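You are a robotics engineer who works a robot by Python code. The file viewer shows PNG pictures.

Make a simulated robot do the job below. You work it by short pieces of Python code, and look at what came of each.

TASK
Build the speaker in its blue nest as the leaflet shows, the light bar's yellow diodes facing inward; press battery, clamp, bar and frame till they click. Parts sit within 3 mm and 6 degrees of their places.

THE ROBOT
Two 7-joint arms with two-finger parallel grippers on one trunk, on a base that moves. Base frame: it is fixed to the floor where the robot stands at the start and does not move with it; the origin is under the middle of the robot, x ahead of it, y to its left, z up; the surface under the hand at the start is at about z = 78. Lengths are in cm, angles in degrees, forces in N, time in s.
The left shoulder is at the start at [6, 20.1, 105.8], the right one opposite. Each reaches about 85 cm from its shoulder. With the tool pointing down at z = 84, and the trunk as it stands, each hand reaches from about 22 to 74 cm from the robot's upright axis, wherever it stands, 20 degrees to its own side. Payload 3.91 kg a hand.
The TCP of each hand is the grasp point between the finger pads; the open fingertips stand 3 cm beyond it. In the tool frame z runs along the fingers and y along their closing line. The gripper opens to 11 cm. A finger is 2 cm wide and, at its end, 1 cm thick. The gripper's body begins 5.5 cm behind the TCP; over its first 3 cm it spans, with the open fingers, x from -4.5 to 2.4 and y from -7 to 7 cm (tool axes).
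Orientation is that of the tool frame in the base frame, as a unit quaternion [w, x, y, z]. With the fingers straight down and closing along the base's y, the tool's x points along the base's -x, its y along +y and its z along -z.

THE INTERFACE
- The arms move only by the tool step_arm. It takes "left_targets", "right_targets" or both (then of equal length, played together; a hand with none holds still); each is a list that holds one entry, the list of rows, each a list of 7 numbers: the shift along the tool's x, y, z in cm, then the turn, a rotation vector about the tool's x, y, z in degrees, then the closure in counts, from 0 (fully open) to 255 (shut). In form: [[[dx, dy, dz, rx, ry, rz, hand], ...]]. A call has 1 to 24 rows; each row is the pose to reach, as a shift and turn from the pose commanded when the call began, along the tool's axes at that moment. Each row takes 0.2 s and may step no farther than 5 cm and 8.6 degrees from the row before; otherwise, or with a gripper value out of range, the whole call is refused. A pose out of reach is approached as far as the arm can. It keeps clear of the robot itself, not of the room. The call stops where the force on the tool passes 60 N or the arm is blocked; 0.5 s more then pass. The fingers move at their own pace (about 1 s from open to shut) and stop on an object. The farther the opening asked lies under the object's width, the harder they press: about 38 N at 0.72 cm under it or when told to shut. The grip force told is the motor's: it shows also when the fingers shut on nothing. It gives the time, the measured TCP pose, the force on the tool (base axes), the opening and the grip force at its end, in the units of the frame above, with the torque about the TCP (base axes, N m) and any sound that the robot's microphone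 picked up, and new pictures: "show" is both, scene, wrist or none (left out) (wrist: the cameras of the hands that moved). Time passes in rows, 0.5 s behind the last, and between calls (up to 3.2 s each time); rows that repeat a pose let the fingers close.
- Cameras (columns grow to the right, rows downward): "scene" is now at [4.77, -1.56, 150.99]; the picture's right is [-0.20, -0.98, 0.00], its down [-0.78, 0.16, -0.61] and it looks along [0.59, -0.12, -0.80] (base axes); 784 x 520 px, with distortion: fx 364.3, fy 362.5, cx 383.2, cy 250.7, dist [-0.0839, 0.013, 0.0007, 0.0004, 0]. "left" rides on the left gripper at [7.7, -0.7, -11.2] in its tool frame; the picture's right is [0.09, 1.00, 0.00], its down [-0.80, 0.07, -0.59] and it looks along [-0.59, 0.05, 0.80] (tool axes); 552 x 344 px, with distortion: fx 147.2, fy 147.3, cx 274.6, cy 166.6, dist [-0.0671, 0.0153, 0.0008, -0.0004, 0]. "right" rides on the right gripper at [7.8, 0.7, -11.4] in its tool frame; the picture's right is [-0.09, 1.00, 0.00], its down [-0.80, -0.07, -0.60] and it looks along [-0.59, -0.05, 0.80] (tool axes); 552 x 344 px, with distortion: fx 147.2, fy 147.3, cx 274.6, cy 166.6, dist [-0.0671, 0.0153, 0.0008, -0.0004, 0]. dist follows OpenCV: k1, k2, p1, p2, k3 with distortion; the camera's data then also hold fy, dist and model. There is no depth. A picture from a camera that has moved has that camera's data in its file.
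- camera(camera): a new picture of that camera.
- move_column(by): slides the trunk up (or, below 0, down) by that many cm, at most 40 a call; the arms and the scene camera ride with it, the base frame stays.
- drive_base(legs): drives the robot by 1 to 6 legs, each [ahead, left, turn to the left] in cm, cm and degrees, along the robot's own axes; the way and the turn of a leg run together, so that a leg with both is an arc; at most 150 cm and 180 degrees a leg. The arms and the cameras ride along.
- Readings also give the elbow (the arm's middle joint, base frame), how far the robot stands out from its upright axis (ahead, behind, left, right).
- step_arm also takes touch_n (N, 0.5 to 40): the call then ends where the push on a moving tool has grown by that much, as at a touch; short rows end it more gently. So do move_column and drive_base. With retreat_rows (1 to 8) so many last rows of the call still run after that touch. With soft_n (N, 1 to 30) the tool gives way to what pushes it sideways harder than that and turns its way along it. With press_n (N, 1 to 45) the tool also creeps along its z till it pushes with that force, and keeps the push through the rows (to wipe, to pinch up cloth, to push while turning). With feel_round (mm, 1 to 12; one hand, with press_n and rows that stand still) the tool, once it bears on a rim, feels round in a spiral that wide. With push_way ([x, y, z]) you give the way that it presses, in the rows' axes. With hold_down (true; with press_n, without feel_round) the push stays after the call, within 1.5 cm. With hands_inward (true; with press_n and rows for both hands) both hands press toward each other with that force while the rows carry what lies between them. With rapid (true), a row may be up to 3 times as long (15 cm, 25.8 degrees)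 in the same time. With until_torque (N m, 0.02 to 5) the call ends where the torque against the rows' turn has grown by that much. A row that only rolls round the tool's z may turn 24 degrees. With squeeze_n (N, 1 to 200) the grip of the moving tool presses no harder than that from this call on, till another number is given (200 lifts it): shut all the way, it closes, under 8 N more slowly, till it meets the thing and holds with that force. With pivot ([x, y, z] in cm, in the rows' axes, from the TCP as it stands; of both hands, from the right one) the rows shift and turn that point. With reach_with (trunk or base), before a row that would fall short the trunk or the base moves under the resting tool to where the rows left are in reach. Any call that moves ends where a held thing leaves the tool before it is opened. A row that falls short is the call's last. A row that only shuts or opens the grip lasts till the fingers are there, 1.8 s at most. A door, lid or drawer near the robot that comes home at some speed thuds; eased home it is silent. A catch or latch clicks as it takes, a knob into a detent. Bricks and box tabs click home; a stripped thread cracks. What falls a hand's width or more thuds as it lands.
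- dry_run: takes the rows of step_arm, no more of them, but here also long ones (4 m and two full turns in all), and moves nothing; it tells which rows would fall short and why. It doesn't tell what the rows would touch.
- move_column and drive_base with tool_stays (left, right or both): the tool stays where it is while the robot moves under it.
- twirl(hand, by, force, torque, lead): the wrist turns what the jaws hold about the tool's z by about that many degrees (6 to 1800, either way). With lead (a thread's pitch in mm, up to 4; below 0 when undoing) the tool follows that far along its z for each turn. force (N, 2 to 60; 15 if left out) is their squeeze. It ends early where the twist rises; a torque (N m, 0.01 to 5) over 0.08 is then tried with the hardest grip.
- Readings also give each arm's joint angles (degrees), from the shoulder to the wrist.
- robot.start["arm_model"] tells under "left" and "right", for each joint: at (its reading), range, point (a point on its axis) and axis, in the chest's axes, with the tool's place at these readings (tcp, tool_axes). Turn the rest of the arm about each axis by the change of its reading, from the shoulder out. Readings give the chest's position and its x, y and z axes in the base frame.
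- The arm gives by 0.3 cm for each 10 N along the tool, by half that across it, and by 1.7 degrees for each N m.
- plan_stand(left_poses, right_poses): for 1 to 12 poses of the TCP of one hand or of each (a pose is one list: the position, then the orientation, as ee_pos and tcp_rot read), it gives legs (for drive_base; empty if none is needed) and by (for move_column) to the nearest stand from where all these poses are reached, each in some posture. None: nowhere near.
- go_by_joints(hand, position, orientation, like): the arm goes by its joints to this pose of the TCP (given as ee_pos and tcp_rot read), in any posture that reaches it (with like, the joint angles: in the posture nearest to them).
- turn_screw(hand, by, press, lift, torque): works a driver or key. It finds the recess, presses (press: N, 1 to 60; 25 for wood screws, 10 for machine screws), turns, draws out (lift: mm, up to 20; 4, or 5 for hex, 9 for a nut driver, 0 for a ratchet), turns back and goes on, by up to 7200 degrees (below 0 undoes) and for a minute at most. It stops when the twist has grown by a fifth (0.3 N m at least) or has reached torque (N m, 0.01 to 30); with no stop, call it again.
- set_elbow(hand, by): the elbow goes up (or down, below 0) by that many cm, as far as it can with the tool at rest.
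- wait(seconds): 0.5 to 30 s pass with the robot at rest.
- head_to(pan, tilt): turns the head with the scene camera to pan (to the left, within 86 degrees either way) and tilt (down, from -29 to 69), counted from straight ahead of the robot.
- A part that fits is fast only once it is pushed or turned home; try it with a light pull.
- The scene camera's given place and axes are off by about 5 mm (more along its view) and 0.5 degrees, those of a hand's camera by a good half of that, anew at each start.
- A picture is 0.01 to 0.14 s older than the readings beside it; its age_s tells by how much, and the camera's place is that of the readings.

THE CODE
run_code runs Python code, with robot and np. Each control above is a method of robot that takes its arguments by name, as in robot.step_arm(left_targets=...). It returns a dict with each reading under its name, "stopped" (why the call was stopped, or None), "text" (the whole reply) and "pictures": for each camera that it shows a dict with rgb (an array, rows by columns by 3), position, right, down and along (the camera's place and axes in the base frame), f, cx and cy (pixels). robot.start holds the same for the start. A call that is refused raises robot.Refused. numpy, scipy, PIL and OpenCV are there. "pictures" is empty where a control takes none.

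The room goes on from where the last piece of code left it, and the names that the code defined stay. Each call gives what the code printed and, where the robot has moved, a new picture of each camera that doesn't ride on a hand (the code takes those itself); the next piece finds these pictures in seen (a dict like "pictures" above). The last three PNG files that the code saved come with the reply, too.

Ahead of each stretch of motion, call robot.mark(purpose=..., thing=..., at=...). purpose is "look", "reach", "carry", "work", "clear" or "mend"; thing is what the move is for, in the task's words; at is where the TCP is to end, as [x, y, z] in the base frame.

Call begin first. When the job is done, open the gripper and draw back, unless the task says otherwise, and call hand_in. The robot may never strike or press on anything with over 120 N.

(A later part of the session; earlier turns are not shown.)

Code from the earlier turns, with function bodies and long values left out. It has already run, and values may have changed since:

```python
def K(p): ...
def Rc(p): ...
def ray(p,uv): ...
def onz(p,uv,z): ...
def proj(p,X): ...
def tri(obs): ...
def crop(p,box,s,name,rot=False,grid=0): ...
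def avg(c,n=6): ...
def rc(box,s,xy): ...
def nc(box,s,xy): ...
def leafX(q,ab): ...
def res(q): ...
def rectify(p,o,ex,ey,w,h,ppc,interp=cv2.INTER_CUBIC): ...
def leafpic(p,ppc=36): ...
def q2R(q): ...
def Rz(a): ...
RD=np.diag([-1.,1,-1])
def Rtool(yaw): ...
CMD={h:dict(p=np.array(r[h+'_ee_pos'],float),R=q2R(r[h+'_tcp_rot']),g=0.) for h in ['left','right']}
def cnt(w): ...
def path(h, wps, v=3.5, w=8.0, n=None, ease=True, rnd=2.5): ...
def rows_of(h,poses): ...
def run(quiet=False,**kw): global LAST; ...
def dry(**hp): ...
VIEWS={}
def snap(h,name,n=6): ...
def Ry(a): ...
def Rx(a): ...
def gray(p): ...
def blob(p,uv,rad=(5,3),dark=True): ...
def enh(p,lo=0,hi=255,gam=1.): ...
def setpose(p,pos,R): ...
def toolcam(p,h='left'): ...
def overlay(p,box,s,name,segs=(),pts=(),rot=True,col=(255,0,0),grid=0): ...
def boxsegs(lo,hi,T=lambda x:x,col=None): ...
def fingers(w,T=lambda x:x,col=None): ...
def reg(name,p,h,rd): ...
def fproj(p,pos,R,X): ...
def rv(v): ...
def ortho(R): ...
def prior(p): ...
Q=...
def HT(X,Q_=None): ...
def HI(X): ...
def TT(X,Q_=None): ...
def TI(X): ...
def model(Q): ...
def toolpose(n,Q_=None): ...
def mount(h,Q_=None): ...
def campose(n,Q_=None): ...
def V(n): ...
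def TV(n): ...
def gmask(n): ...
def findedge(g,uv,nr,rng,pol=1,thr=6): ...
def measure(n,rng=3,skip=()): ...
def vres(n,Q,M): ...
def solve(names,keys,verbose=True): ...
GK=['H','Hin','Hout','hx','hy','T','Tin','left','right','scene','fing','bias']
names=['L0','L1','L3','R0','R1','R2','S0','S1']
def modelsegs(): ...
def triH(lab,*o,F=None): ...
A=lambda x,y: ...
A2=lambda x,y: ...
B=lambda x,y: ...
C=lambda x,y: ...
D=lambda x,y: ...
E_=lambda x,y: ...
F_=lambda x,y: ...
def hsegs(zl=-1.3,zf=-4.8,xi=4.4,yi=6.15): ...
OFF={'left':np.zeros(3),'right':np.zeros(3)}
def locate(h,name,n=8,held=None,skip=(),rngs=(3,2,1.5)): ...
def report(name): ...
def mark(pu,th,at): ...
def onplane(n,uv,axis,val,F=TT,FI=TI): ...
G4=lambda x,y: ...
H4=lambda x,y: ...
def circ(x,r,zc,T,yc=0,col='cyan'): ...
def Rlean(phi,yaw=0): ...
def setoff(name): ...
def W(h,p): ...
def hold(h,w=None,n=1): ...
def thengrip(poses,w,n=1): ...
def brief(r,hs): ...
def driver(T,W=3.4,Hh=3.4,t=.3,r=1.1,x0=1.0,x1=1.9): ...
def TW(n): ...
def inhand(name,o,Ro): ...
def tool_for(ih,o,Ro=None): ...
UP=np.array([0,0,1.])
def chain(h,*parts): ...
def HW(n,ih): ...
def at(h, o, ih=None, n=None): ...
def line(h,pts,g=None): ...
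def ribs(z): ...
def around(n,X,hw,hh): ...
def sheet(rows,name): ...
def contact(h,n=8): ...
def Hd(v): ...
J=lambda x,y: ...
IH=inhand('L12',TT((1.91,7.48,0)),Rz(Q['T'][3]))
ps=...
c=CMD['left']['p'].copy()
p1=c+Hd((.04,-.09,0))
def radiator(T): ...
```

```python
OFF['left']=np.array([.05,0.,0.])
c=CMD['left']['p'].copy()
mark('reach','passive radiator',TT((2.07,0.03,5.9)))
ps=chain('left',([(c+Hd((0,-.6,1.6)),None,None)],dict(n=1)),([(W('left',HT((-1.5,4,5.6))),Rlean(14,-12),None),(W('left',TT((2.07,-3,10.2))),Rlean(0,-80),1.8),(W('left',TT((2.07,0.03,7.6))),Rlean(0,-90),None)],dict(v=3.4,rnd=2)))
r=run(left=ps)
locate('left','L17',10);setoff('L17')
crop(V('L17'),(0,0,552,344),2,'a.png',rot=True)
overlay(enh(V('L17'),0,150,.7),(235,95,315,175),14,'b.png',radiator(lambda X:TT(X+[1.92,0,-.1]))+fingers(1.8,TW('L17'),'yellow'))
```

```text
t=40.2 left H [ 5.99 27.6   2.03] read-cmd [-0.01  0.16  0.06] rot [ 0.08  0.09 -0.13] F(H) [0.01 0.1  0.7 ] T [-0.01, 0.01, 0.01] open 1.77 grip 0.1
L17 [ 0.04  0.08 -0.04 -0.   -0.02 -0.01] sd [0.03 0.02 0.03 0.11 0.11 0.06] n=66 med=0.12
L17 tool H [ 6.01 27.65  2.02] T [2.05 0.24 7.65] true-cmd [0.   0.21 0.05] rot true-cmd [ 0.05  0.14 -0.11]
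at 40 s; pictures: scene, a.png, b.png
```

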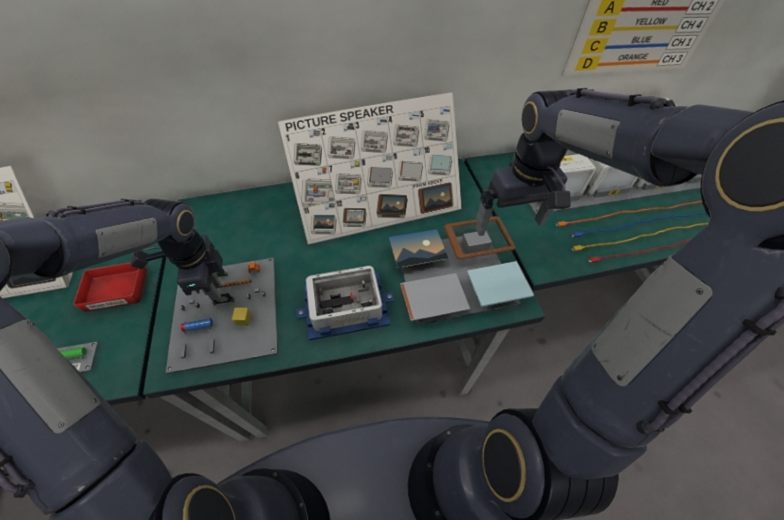

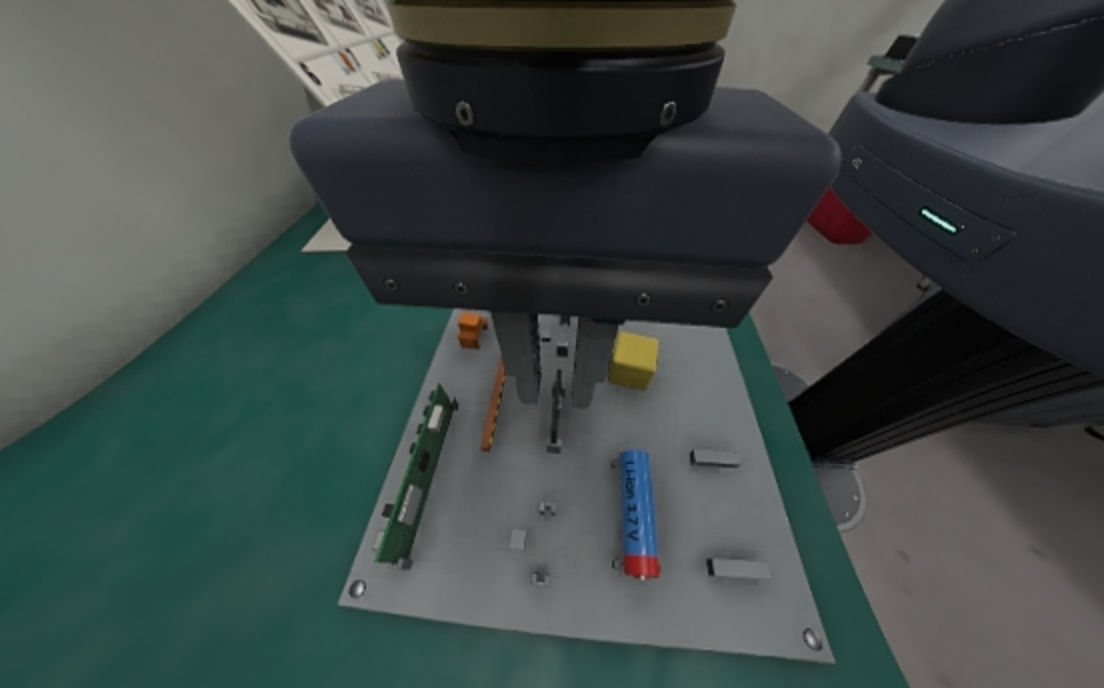

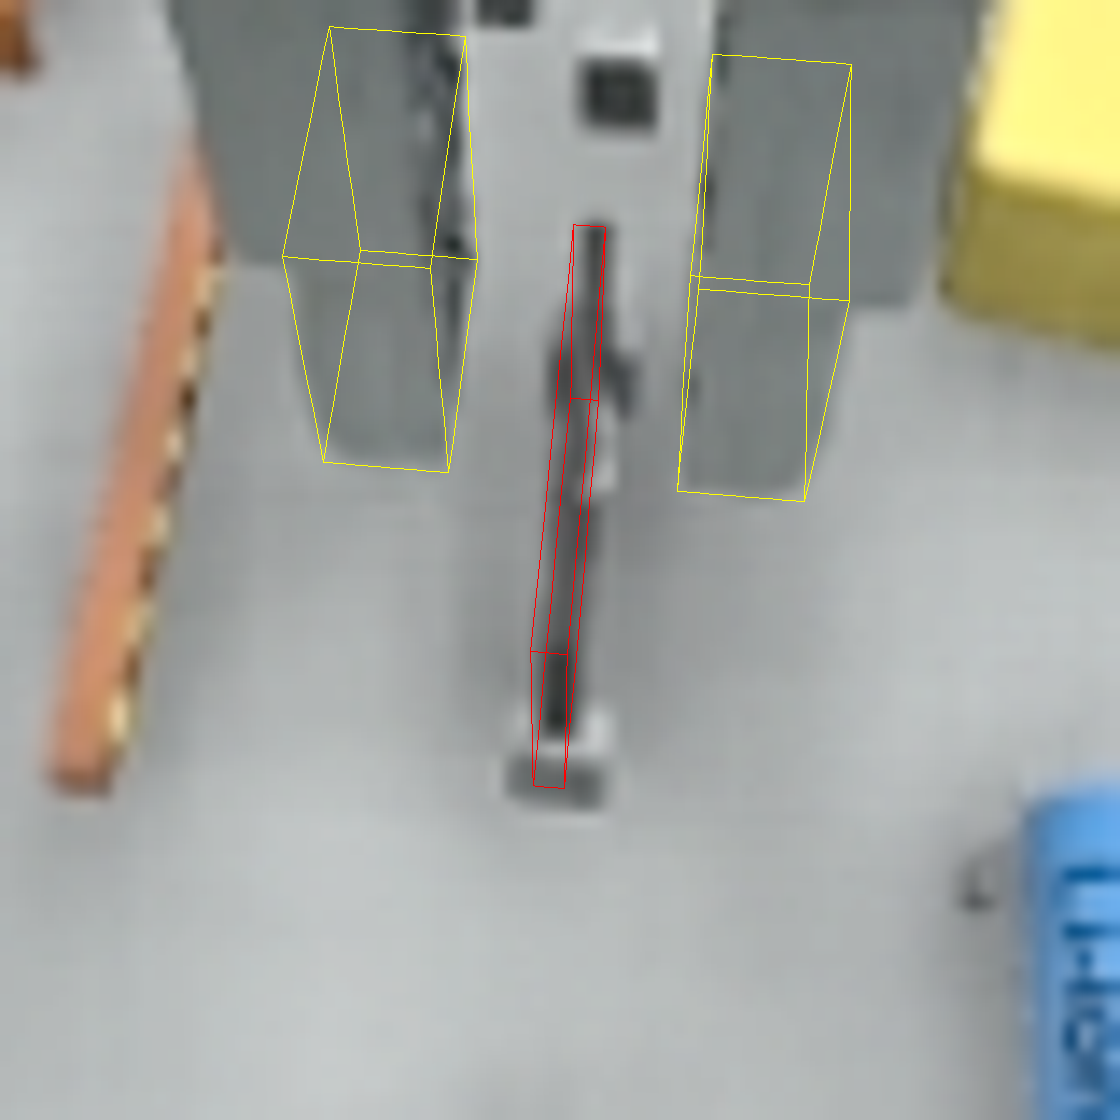

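```python
ps=path('left',[(W('left',TT((2.03,0.02,5.9))),None,None)],n=3)
r=run(left=thengrip(ps+[ps[-1]],0),squeeze_n=30)
locate('left','L18',8,held=((-2.3,-.5,2),(2.3,.5,6)))
def radiator(T): return boxsegs((-.15,-2.08,0),(.15,2.08,3.25),T,'red')
overlay(enh(V('L18'),0,150,.7),(235,95,315,175),10,'a.png',radiator(lambda X:TT(X+[2.03,0,0])))
assert .1<r['left_opening']<.45
IH=inhand('L18',TT((2.03,0,0)),Rz(Q['T'][3]));print(IH[0]);IH=(IH[0]*[1,0,1],(Rz(-90)@RD).T)
OFF['left']=np.array([-.02,.2,.03])
t1,R1_=tool_for(IH,HT((-3.95,0,-.1)))
mark('carry','passive radiator',t1-2.5*UP)
c=CMD['left']['p']
ps=chain('left',([(c+1.4*UP,None,None)],dict(n=2)),([(c+7.3*UP,None,None),(W('left',t1+2.2*UP),R1_,None),(W('left',t1),None,None)],dict(v=3.3,rnd=2)))
r=run(left=ps)
locate('left','L19',10,held=((-2.3,-.5,2),(2.3,.5,6)))
print('radiator in H',HI(HW('L19',IH)((0,0,0))))
overlay(enh(V('L19'),0,200,.7),(235,95,315,175),14,'b.png',radiator(HW('L19',IH)));overlay(enh(V('L19'),0,200,.8),(240,60,400,190),9,'c.png',modelsegs()+ribs(-2.1)+driver(lambda X:HT(X+[-4.28,4.3,-4.8]),W=3.3))
```

```text
t=42.1 left H [ 6.03 27.24  0.36] read-cmd [0.06 0.03 0.14] rot [-0.15 -0.17 -0.13] F(H) [0.43 0.25 0.2 ] T [0.02, 0.03, 0.01] open 0.19 grip 37.8
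  !! None ['left_mean force: [-0.09, 0.04, -0.03]', 'right_mean force: [0.17, 0.1, -0.19]']
L18 [-0.    0.09  0.01  0.03  0.    0.05] sd [0.03 0.02 0.02 0.1  0.11 0.06] n=61 med=0.14
L18 tool H [ 5.96 27.4   0.28] T [ 1.99 -0.01  5.91] true-cmd [-0.03  0.17  0.06] rot true-cmd [-0.04 -0.09 -0.1 ]
[0.02 0.03 5.91]
t=45.5 left H [-4.03 -0.26  5.66] read-cmd [-0.07 -0.05 -0.12] rot [-0.08 -0.09 -0.05] F(H) [ 0.66 -0.38 -0.7 ] T [0.0, 0.01, -0.01] open 0.19 grip 38.2
L19 [ 0.17  0.03 -0.01 -0.09 -0.05  0.07] sd [0.01 0.01 0.02 0.1  0.11 0.06] n=142 med=0.29
L19 tool H [-3.87 -0.21  5.66] T [ -7.81 -27.63  11.29] true-cmd [ 0.09  0.02 -0.12] rot true-cmd [-0.1  -0.05  0.06]
radiator in H [-3.86 -0.21 -0.25]
at 45 s; pictures: scene, a.png, b.png, c.png
```

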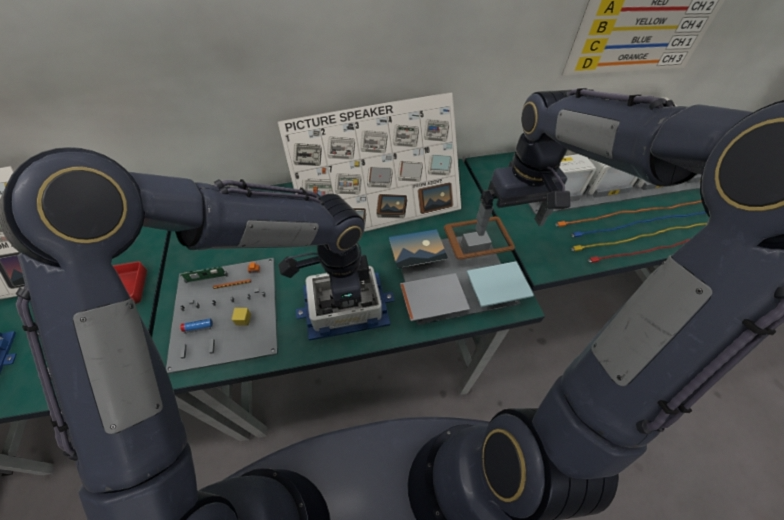

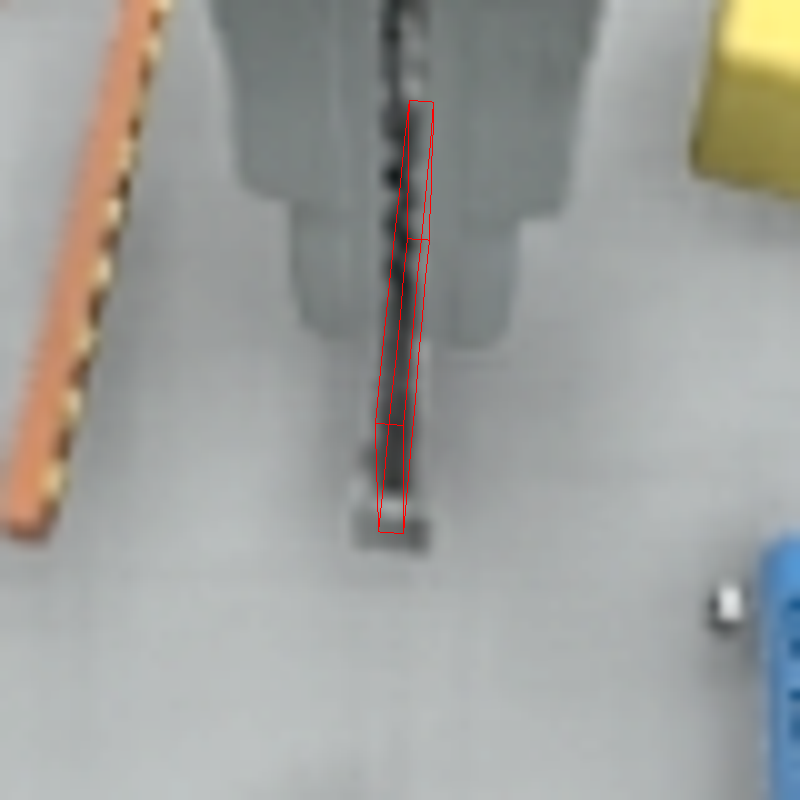

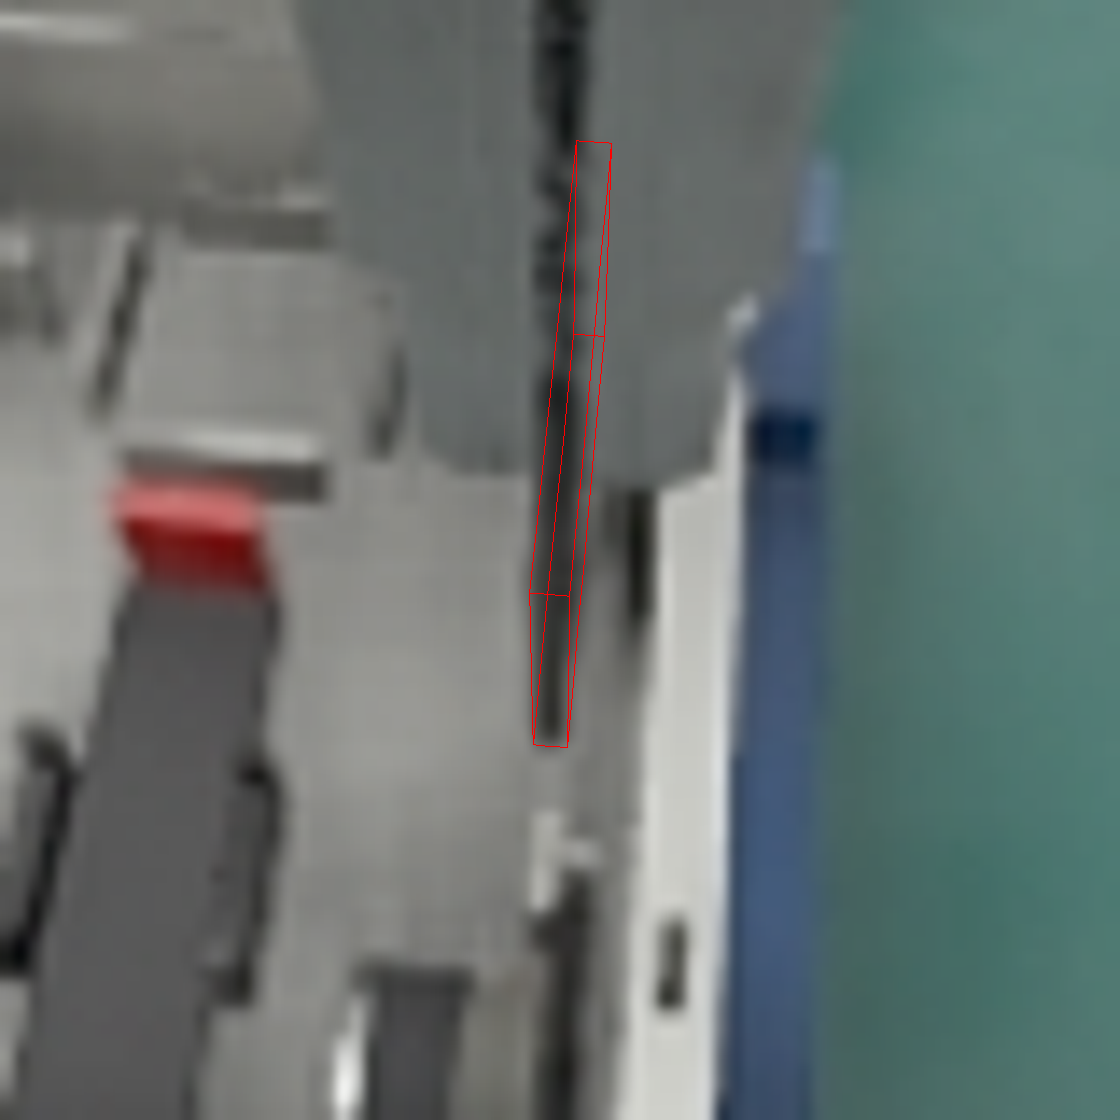

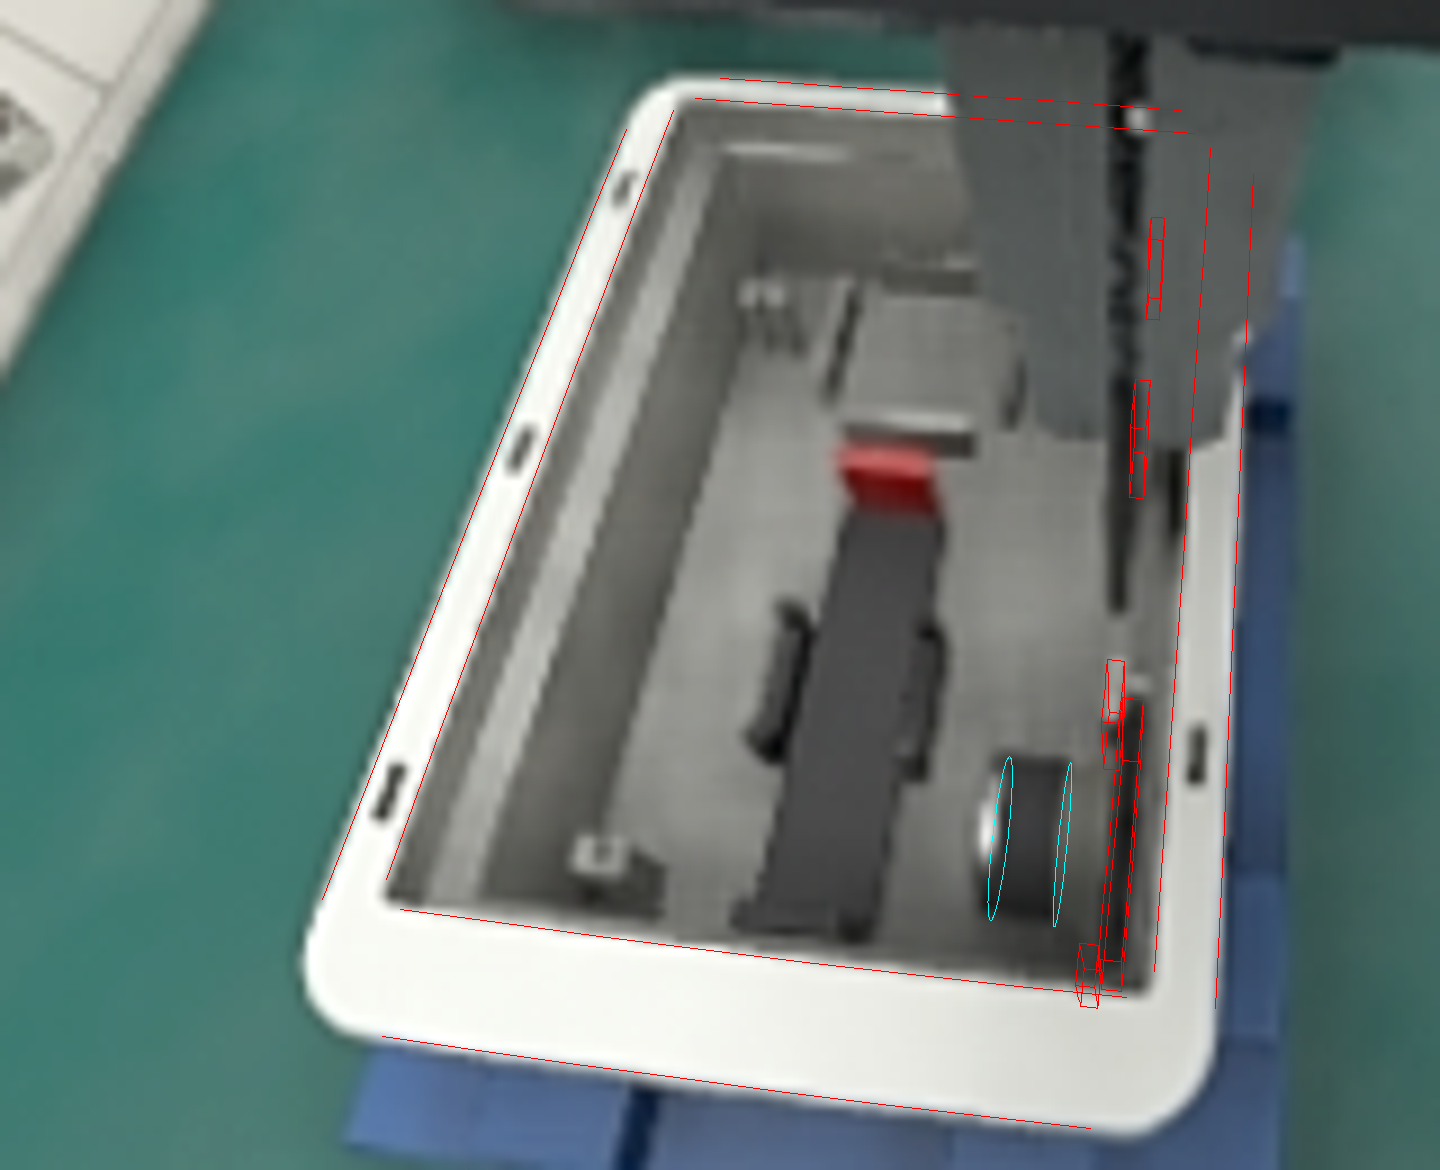

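```python
ps=line('left',[at('left',o) for o in [(-4.0,-.05,-.7),(-4.05,0,-1.1),(-4.15,0,-1.45),(-4.19,0,-1.75),(-4.19,0,-2.0),(-4.18,0,-2.27),(-4.17,0,-2.55)]])
r=run(left=ps,touch_n=4)
locate('left','L20',8,held=((-2.3,-.5,2),(2.3,.5,6)))
print('radiator in H',HI(HW('L20',IH)((0,0,0))))
overlay(enh(V('L20'),0,200,.7),(235,95,315,175),12,'a.png',radiator(HW('L20',IH)));crop(enh(V('L20'),0,200,.7),(235,95,315,175),12,'b.png',rot=True)
```

```text
t=47.2 left H [-4.24 -0.06  3.35] read-cmd [ 0.03 -0.04 -0.12] rot [-0.08 -0.09 -0.14] F(H) [-1.03  0.63  0.  ] T [0.03, 0.0, 0.02] open 0.19 grip 38.1
L20 [ 0.13  0.05  0.03 -0.05 -0.07 -0.02] sd [0.01 0.01 0.02 0.11 0.11 0.07] n=114 med=0.30
L20 tool H [-4.17 -0.05  3.38] T [ -8.12 -27.47   9.01] true-cmd [ 0.09 -0.03 -0.1 ] rot true-cmd [-0.04 -0.1  -0.1 ]
radiator in H [-4.16 -0.04 -2.53]
at 47 s; pictures: scene, a.png, b.png
```

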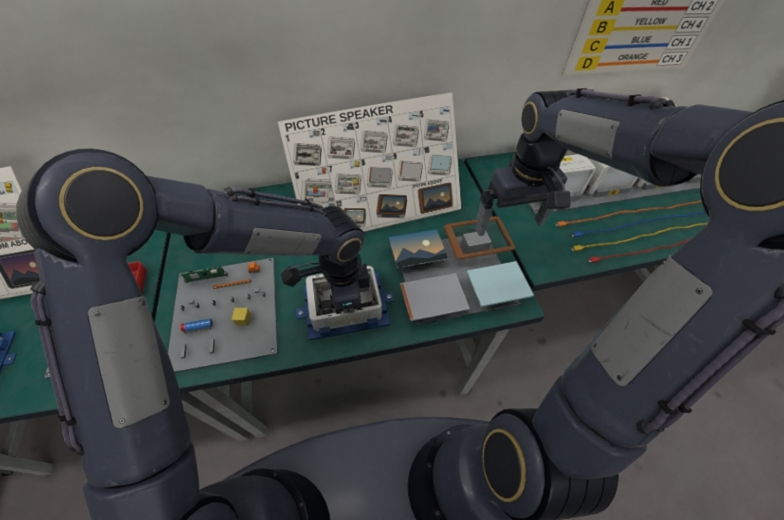

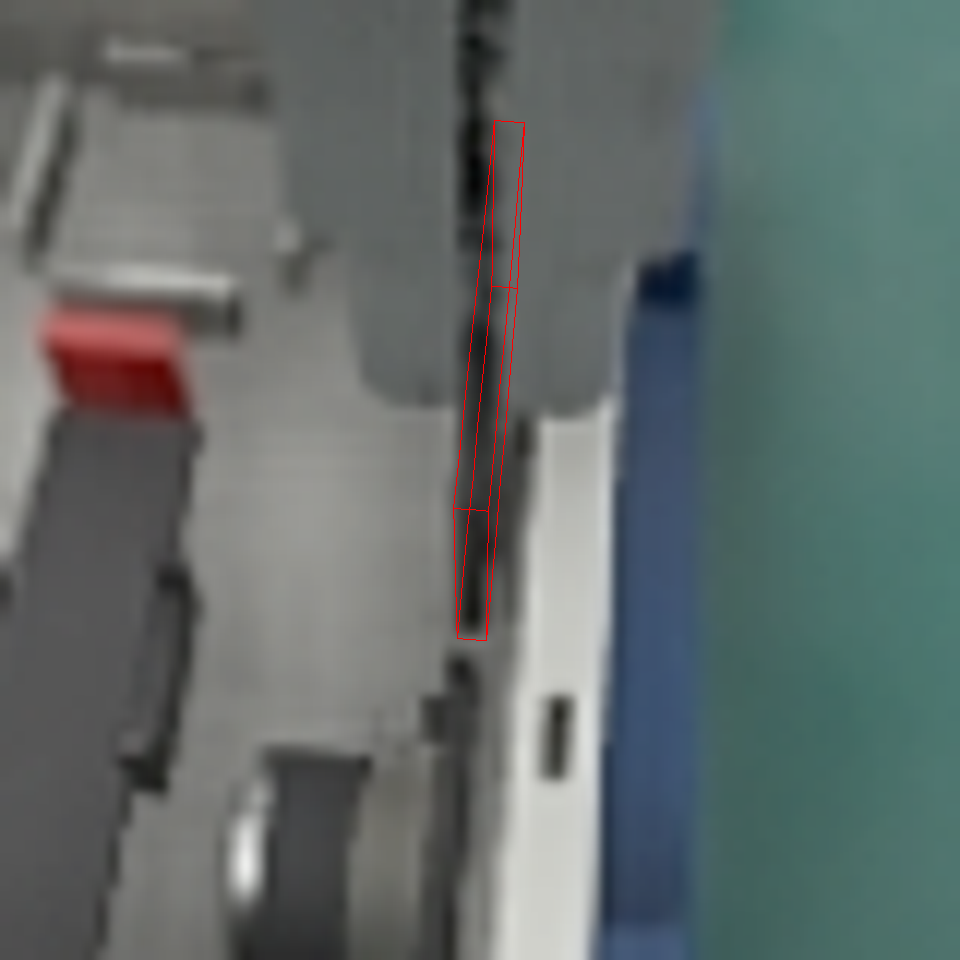

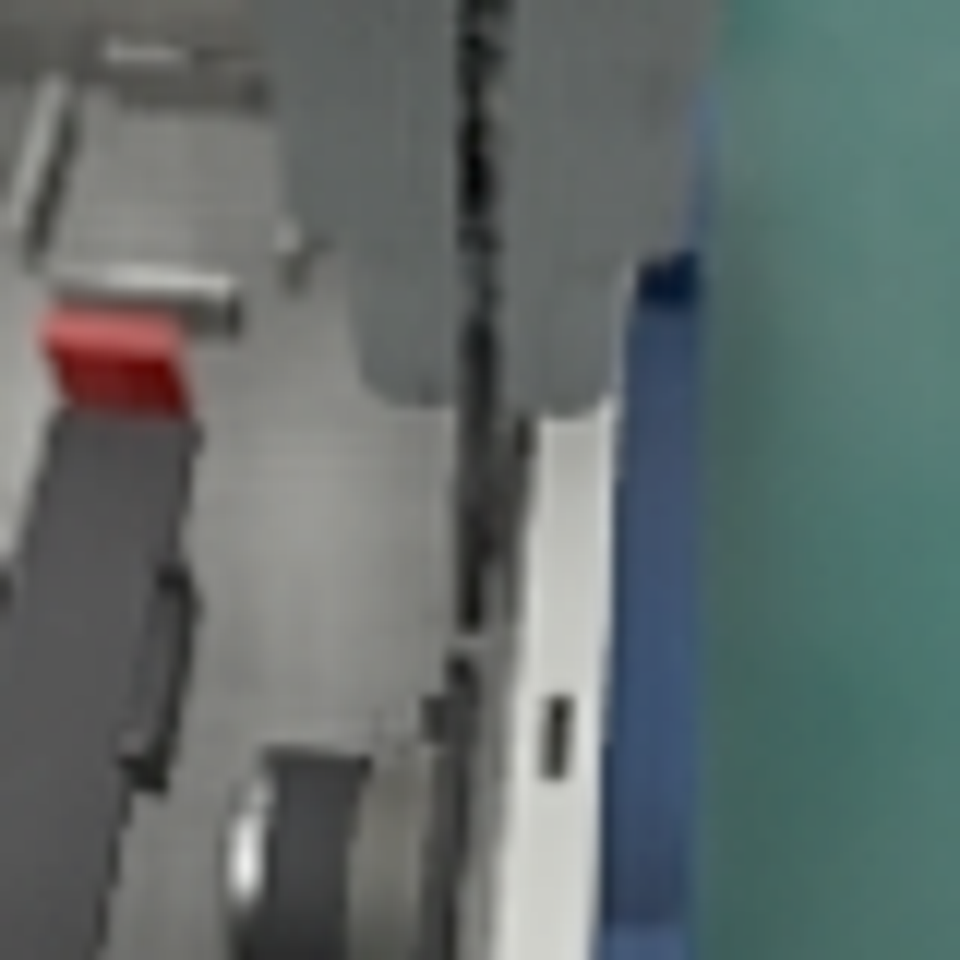

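```python
mark('clear','passive radiator',CMD['left']['p']+3*UP)
r=run(left=hold('left',2.0))
locate('left','L21',12)
for n in ['L14','L15','L7']: names.remove(n)
solve(names,GK,False);print({k:Q[k] for k in ['H','T','left','fing']})
def posts(z=-2.7,x=3.22,yl=5.1,yr=-4.3):
    return boxsegs((x-.1,yr,z),(x+.1,yl,z),HT,'red')
overlay(enh(V('L21'),0,200,.8),(240,70,410,190),8,'a.png',radiator(lambda X:HT(X+[-4.15,0,-4.8]))+posts())
def pcb(T,L=4.65,Hh=3.0): return boxsegs((-.08,-L,0),(.08,L,Hh),T,'red')
PT=lambda X:TT(X+[9.63,4.55,0])
sheet([[overlay(enh(V('L17'),0,150,.7),(315,55,375,160),10,None,s) for s in ([],pcb(PT))]],'b.png')
sheet([[overlay(enh(V(n),20,170),around(n,HT((3.22,y,-2.7)),9,9),18,None,posts()) for n in ['L3','L13','L19','L21']] for y in (5.2,-4.4)]+[[overlay(enh(V(n),0,150,.7),around(n,TT((9.6,4.55,1.5)),38,14),9,None,pcb(PT)) for n in ['L4','L3']]],'c.png')
```

```text
t=48.0 left H [-4.22 -0.01  3.39] read-cmd [ 0.04  0.01 -0.08] rot [ 0.16  0.01 -0.14] F(H) [-0.35 -0.36  0.5 ] T [0.0, 0.0, -0.01] open 2.01 grip 0.0
  !! None ['left_mean force: [0.29, 0.27, 0.1]', 'right_mean force: [0.22, -0.08, 0.02]']
L21 [ 0.15  0.04  0.02 -0.05 -0.07  0.03] sd [0.01 0.01 0.02 0.11 0.11 0.07] n=128 med=0.32
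L21 tool H [-4.15 -0.02  3.41] T [ -8.09 -27.43   9.04] true-cmd [ 0.12  0.01 -0.07] rot true-cmd [ 0.1  -0.02 -0.06]
{'H': array([55.4 , -9.56, 84.03,  7.05]), 'T': array([55.98, 18.11, 78.4 ,  7.03]), 'left': array([ 0.66,  0.08, -0.57,  0.17, -0.24, -0.11]), 'fing': array([1.  , 2.96, 0.05])}
at 48 s; pictures: scene, a.png, b.png, c.png
```

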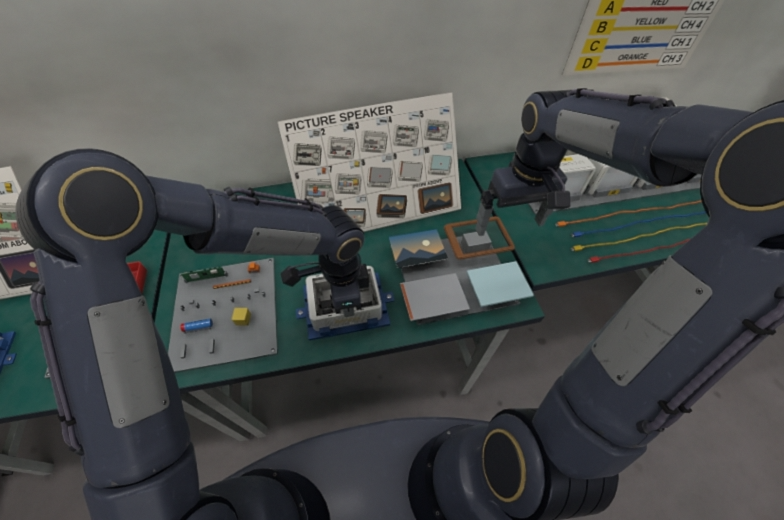

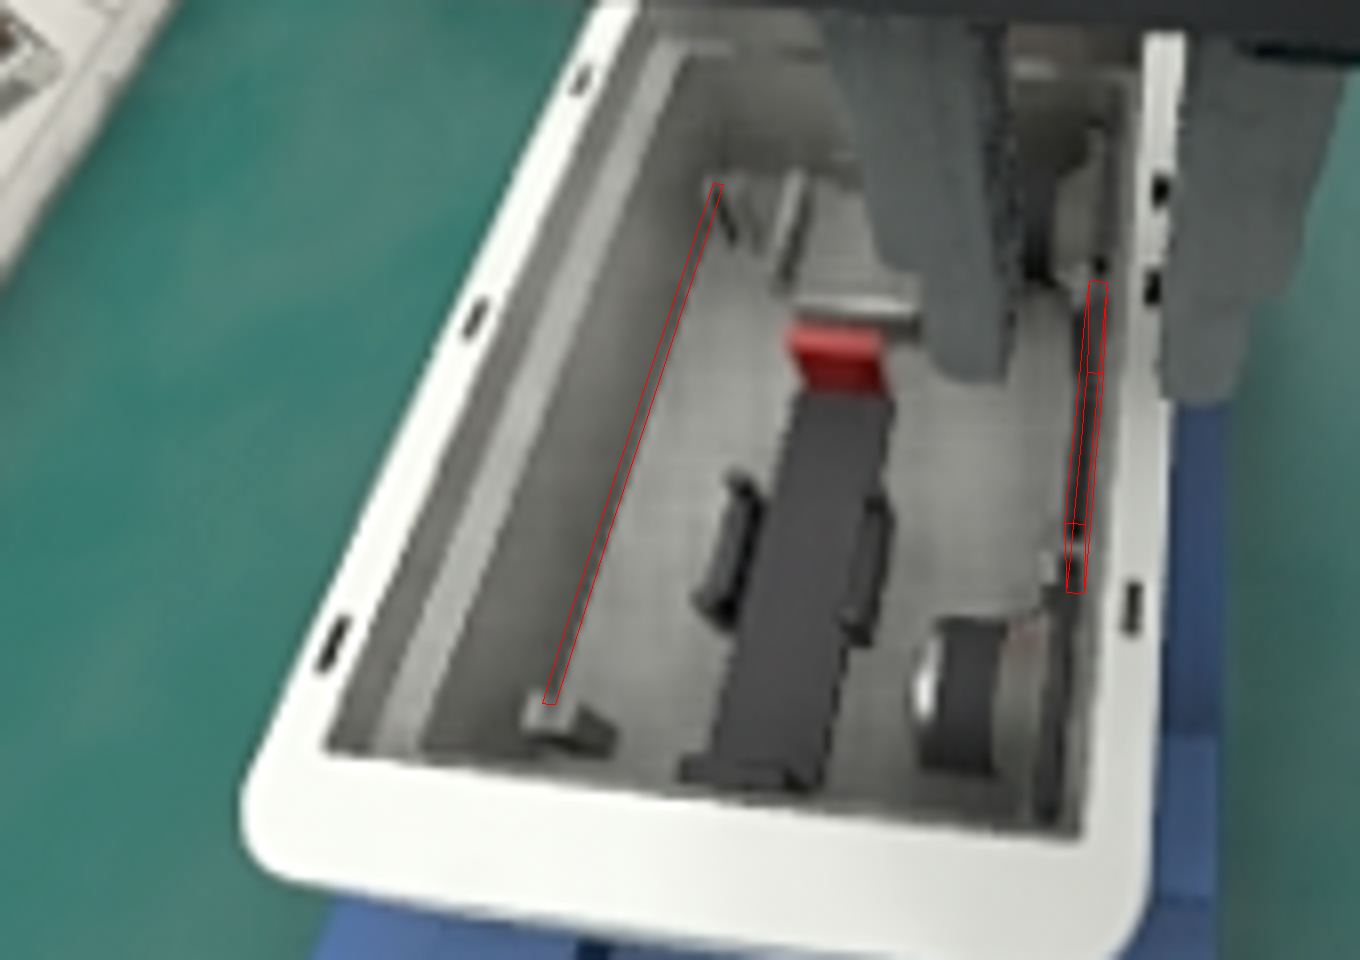

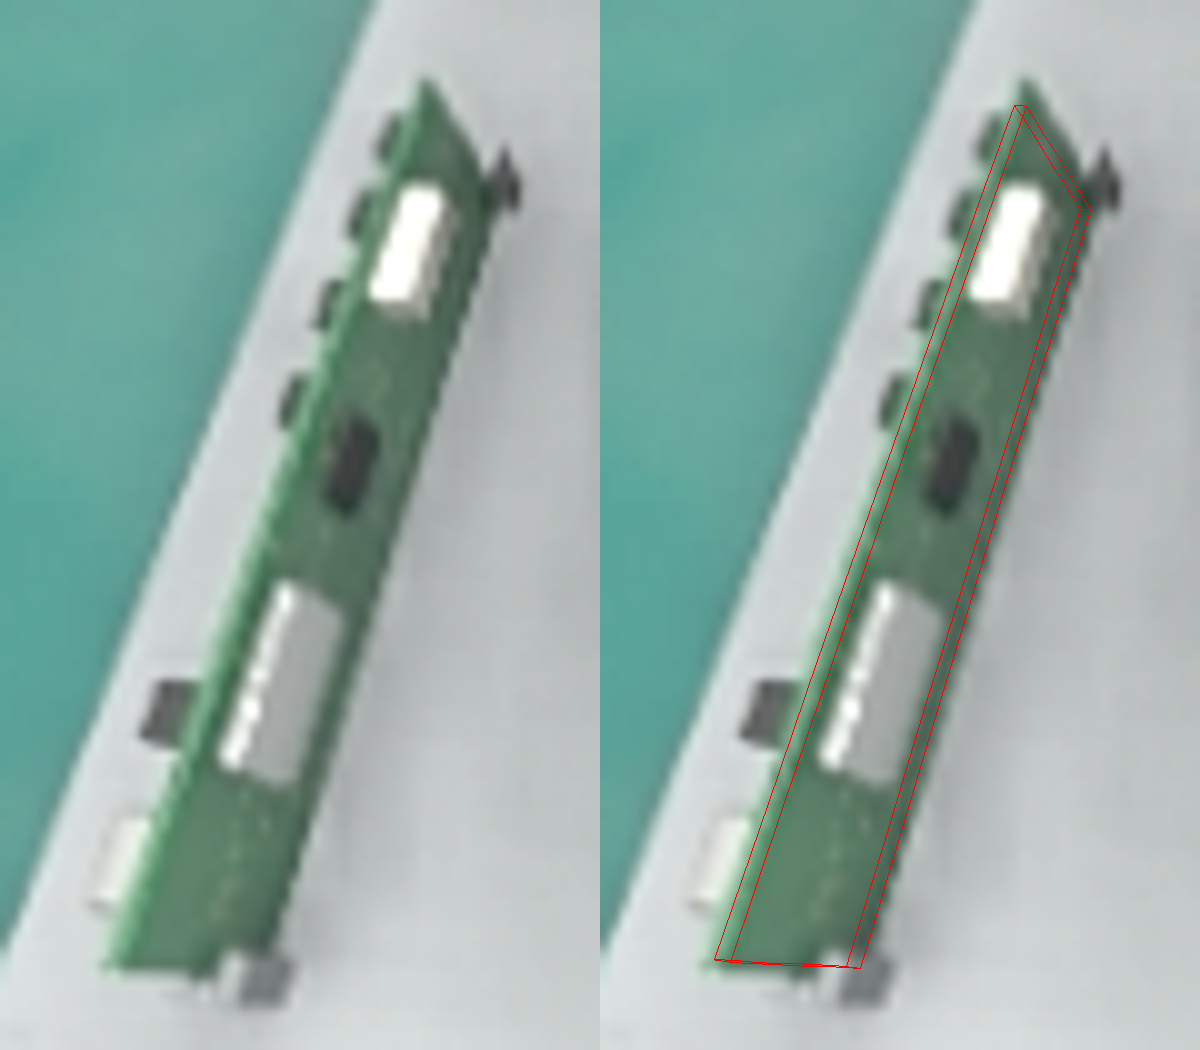

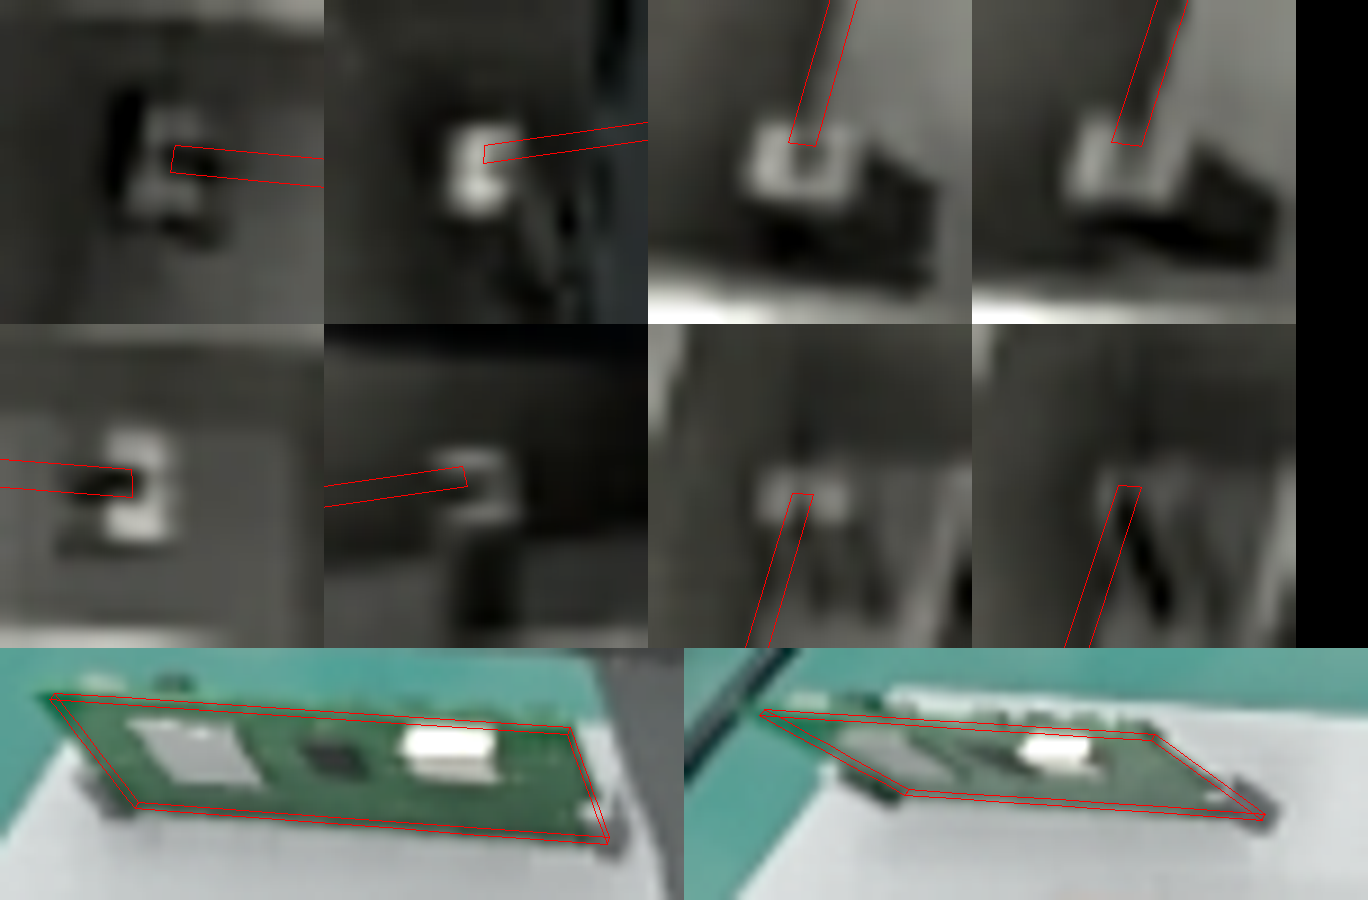

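```python
OFF['left']=np.array([.0,.17,0.05])
mark('reach','circuit board',TT((9.62,4.9,5.9)))
ps=path('left',[(W('left',HT((-3,1,5.5))),None,None),(W('left',TT((8.8,1.5,10.0))),Rlean(0,-90),None),(W('left',TT((9.62,4.9,7.4))),None,None)],v=3.4,rnd=2)
r=run(left=ps)
locate('left','L22',10);setoff('L22')
def pcb(T,L=4.75,Hh=3.2): return boxsegs((-.08,-L,0),(.08,L,Hh),T,'red')
PT=lambda X:TT(X+[9.62,4.55,0])
crop(V('L22'),(0,0,552,344),2,'a.png',rot=True)
sheet([[overlay(enh(V('L22'),0,150,.7),(245,80,305,190),11,None,s) for s in ([],pcb(PT)+fingers(2,TW('L22'),'yellow'))]],'b.png')
```

```text
t=51.4 left H [13.55 32.21  1.84] read-cmd [-0.03  0.09  0.12] rot [ 0.09 -0.08 -0.13] F(H) [ 0.33  0.26 -0.6 ] T [-0.01, -0.05, 0.01] open 2.01 grip 0.1
L22 [-0.05 -0.02  0.01  0.    0.03  0.  ] sd [0.03 0.02 0.04 0.11 0.11 0.08] n=50 med=0.10
L22 tool H [13.5  32.23  1.83] T [9.53 4.84 7.46] true-cmd [-0.08  0.1   0.11] rot true-cmd [ 0.09  0.04 -0.07]
at 51 s; pictures: scene, a.png, b.png
```

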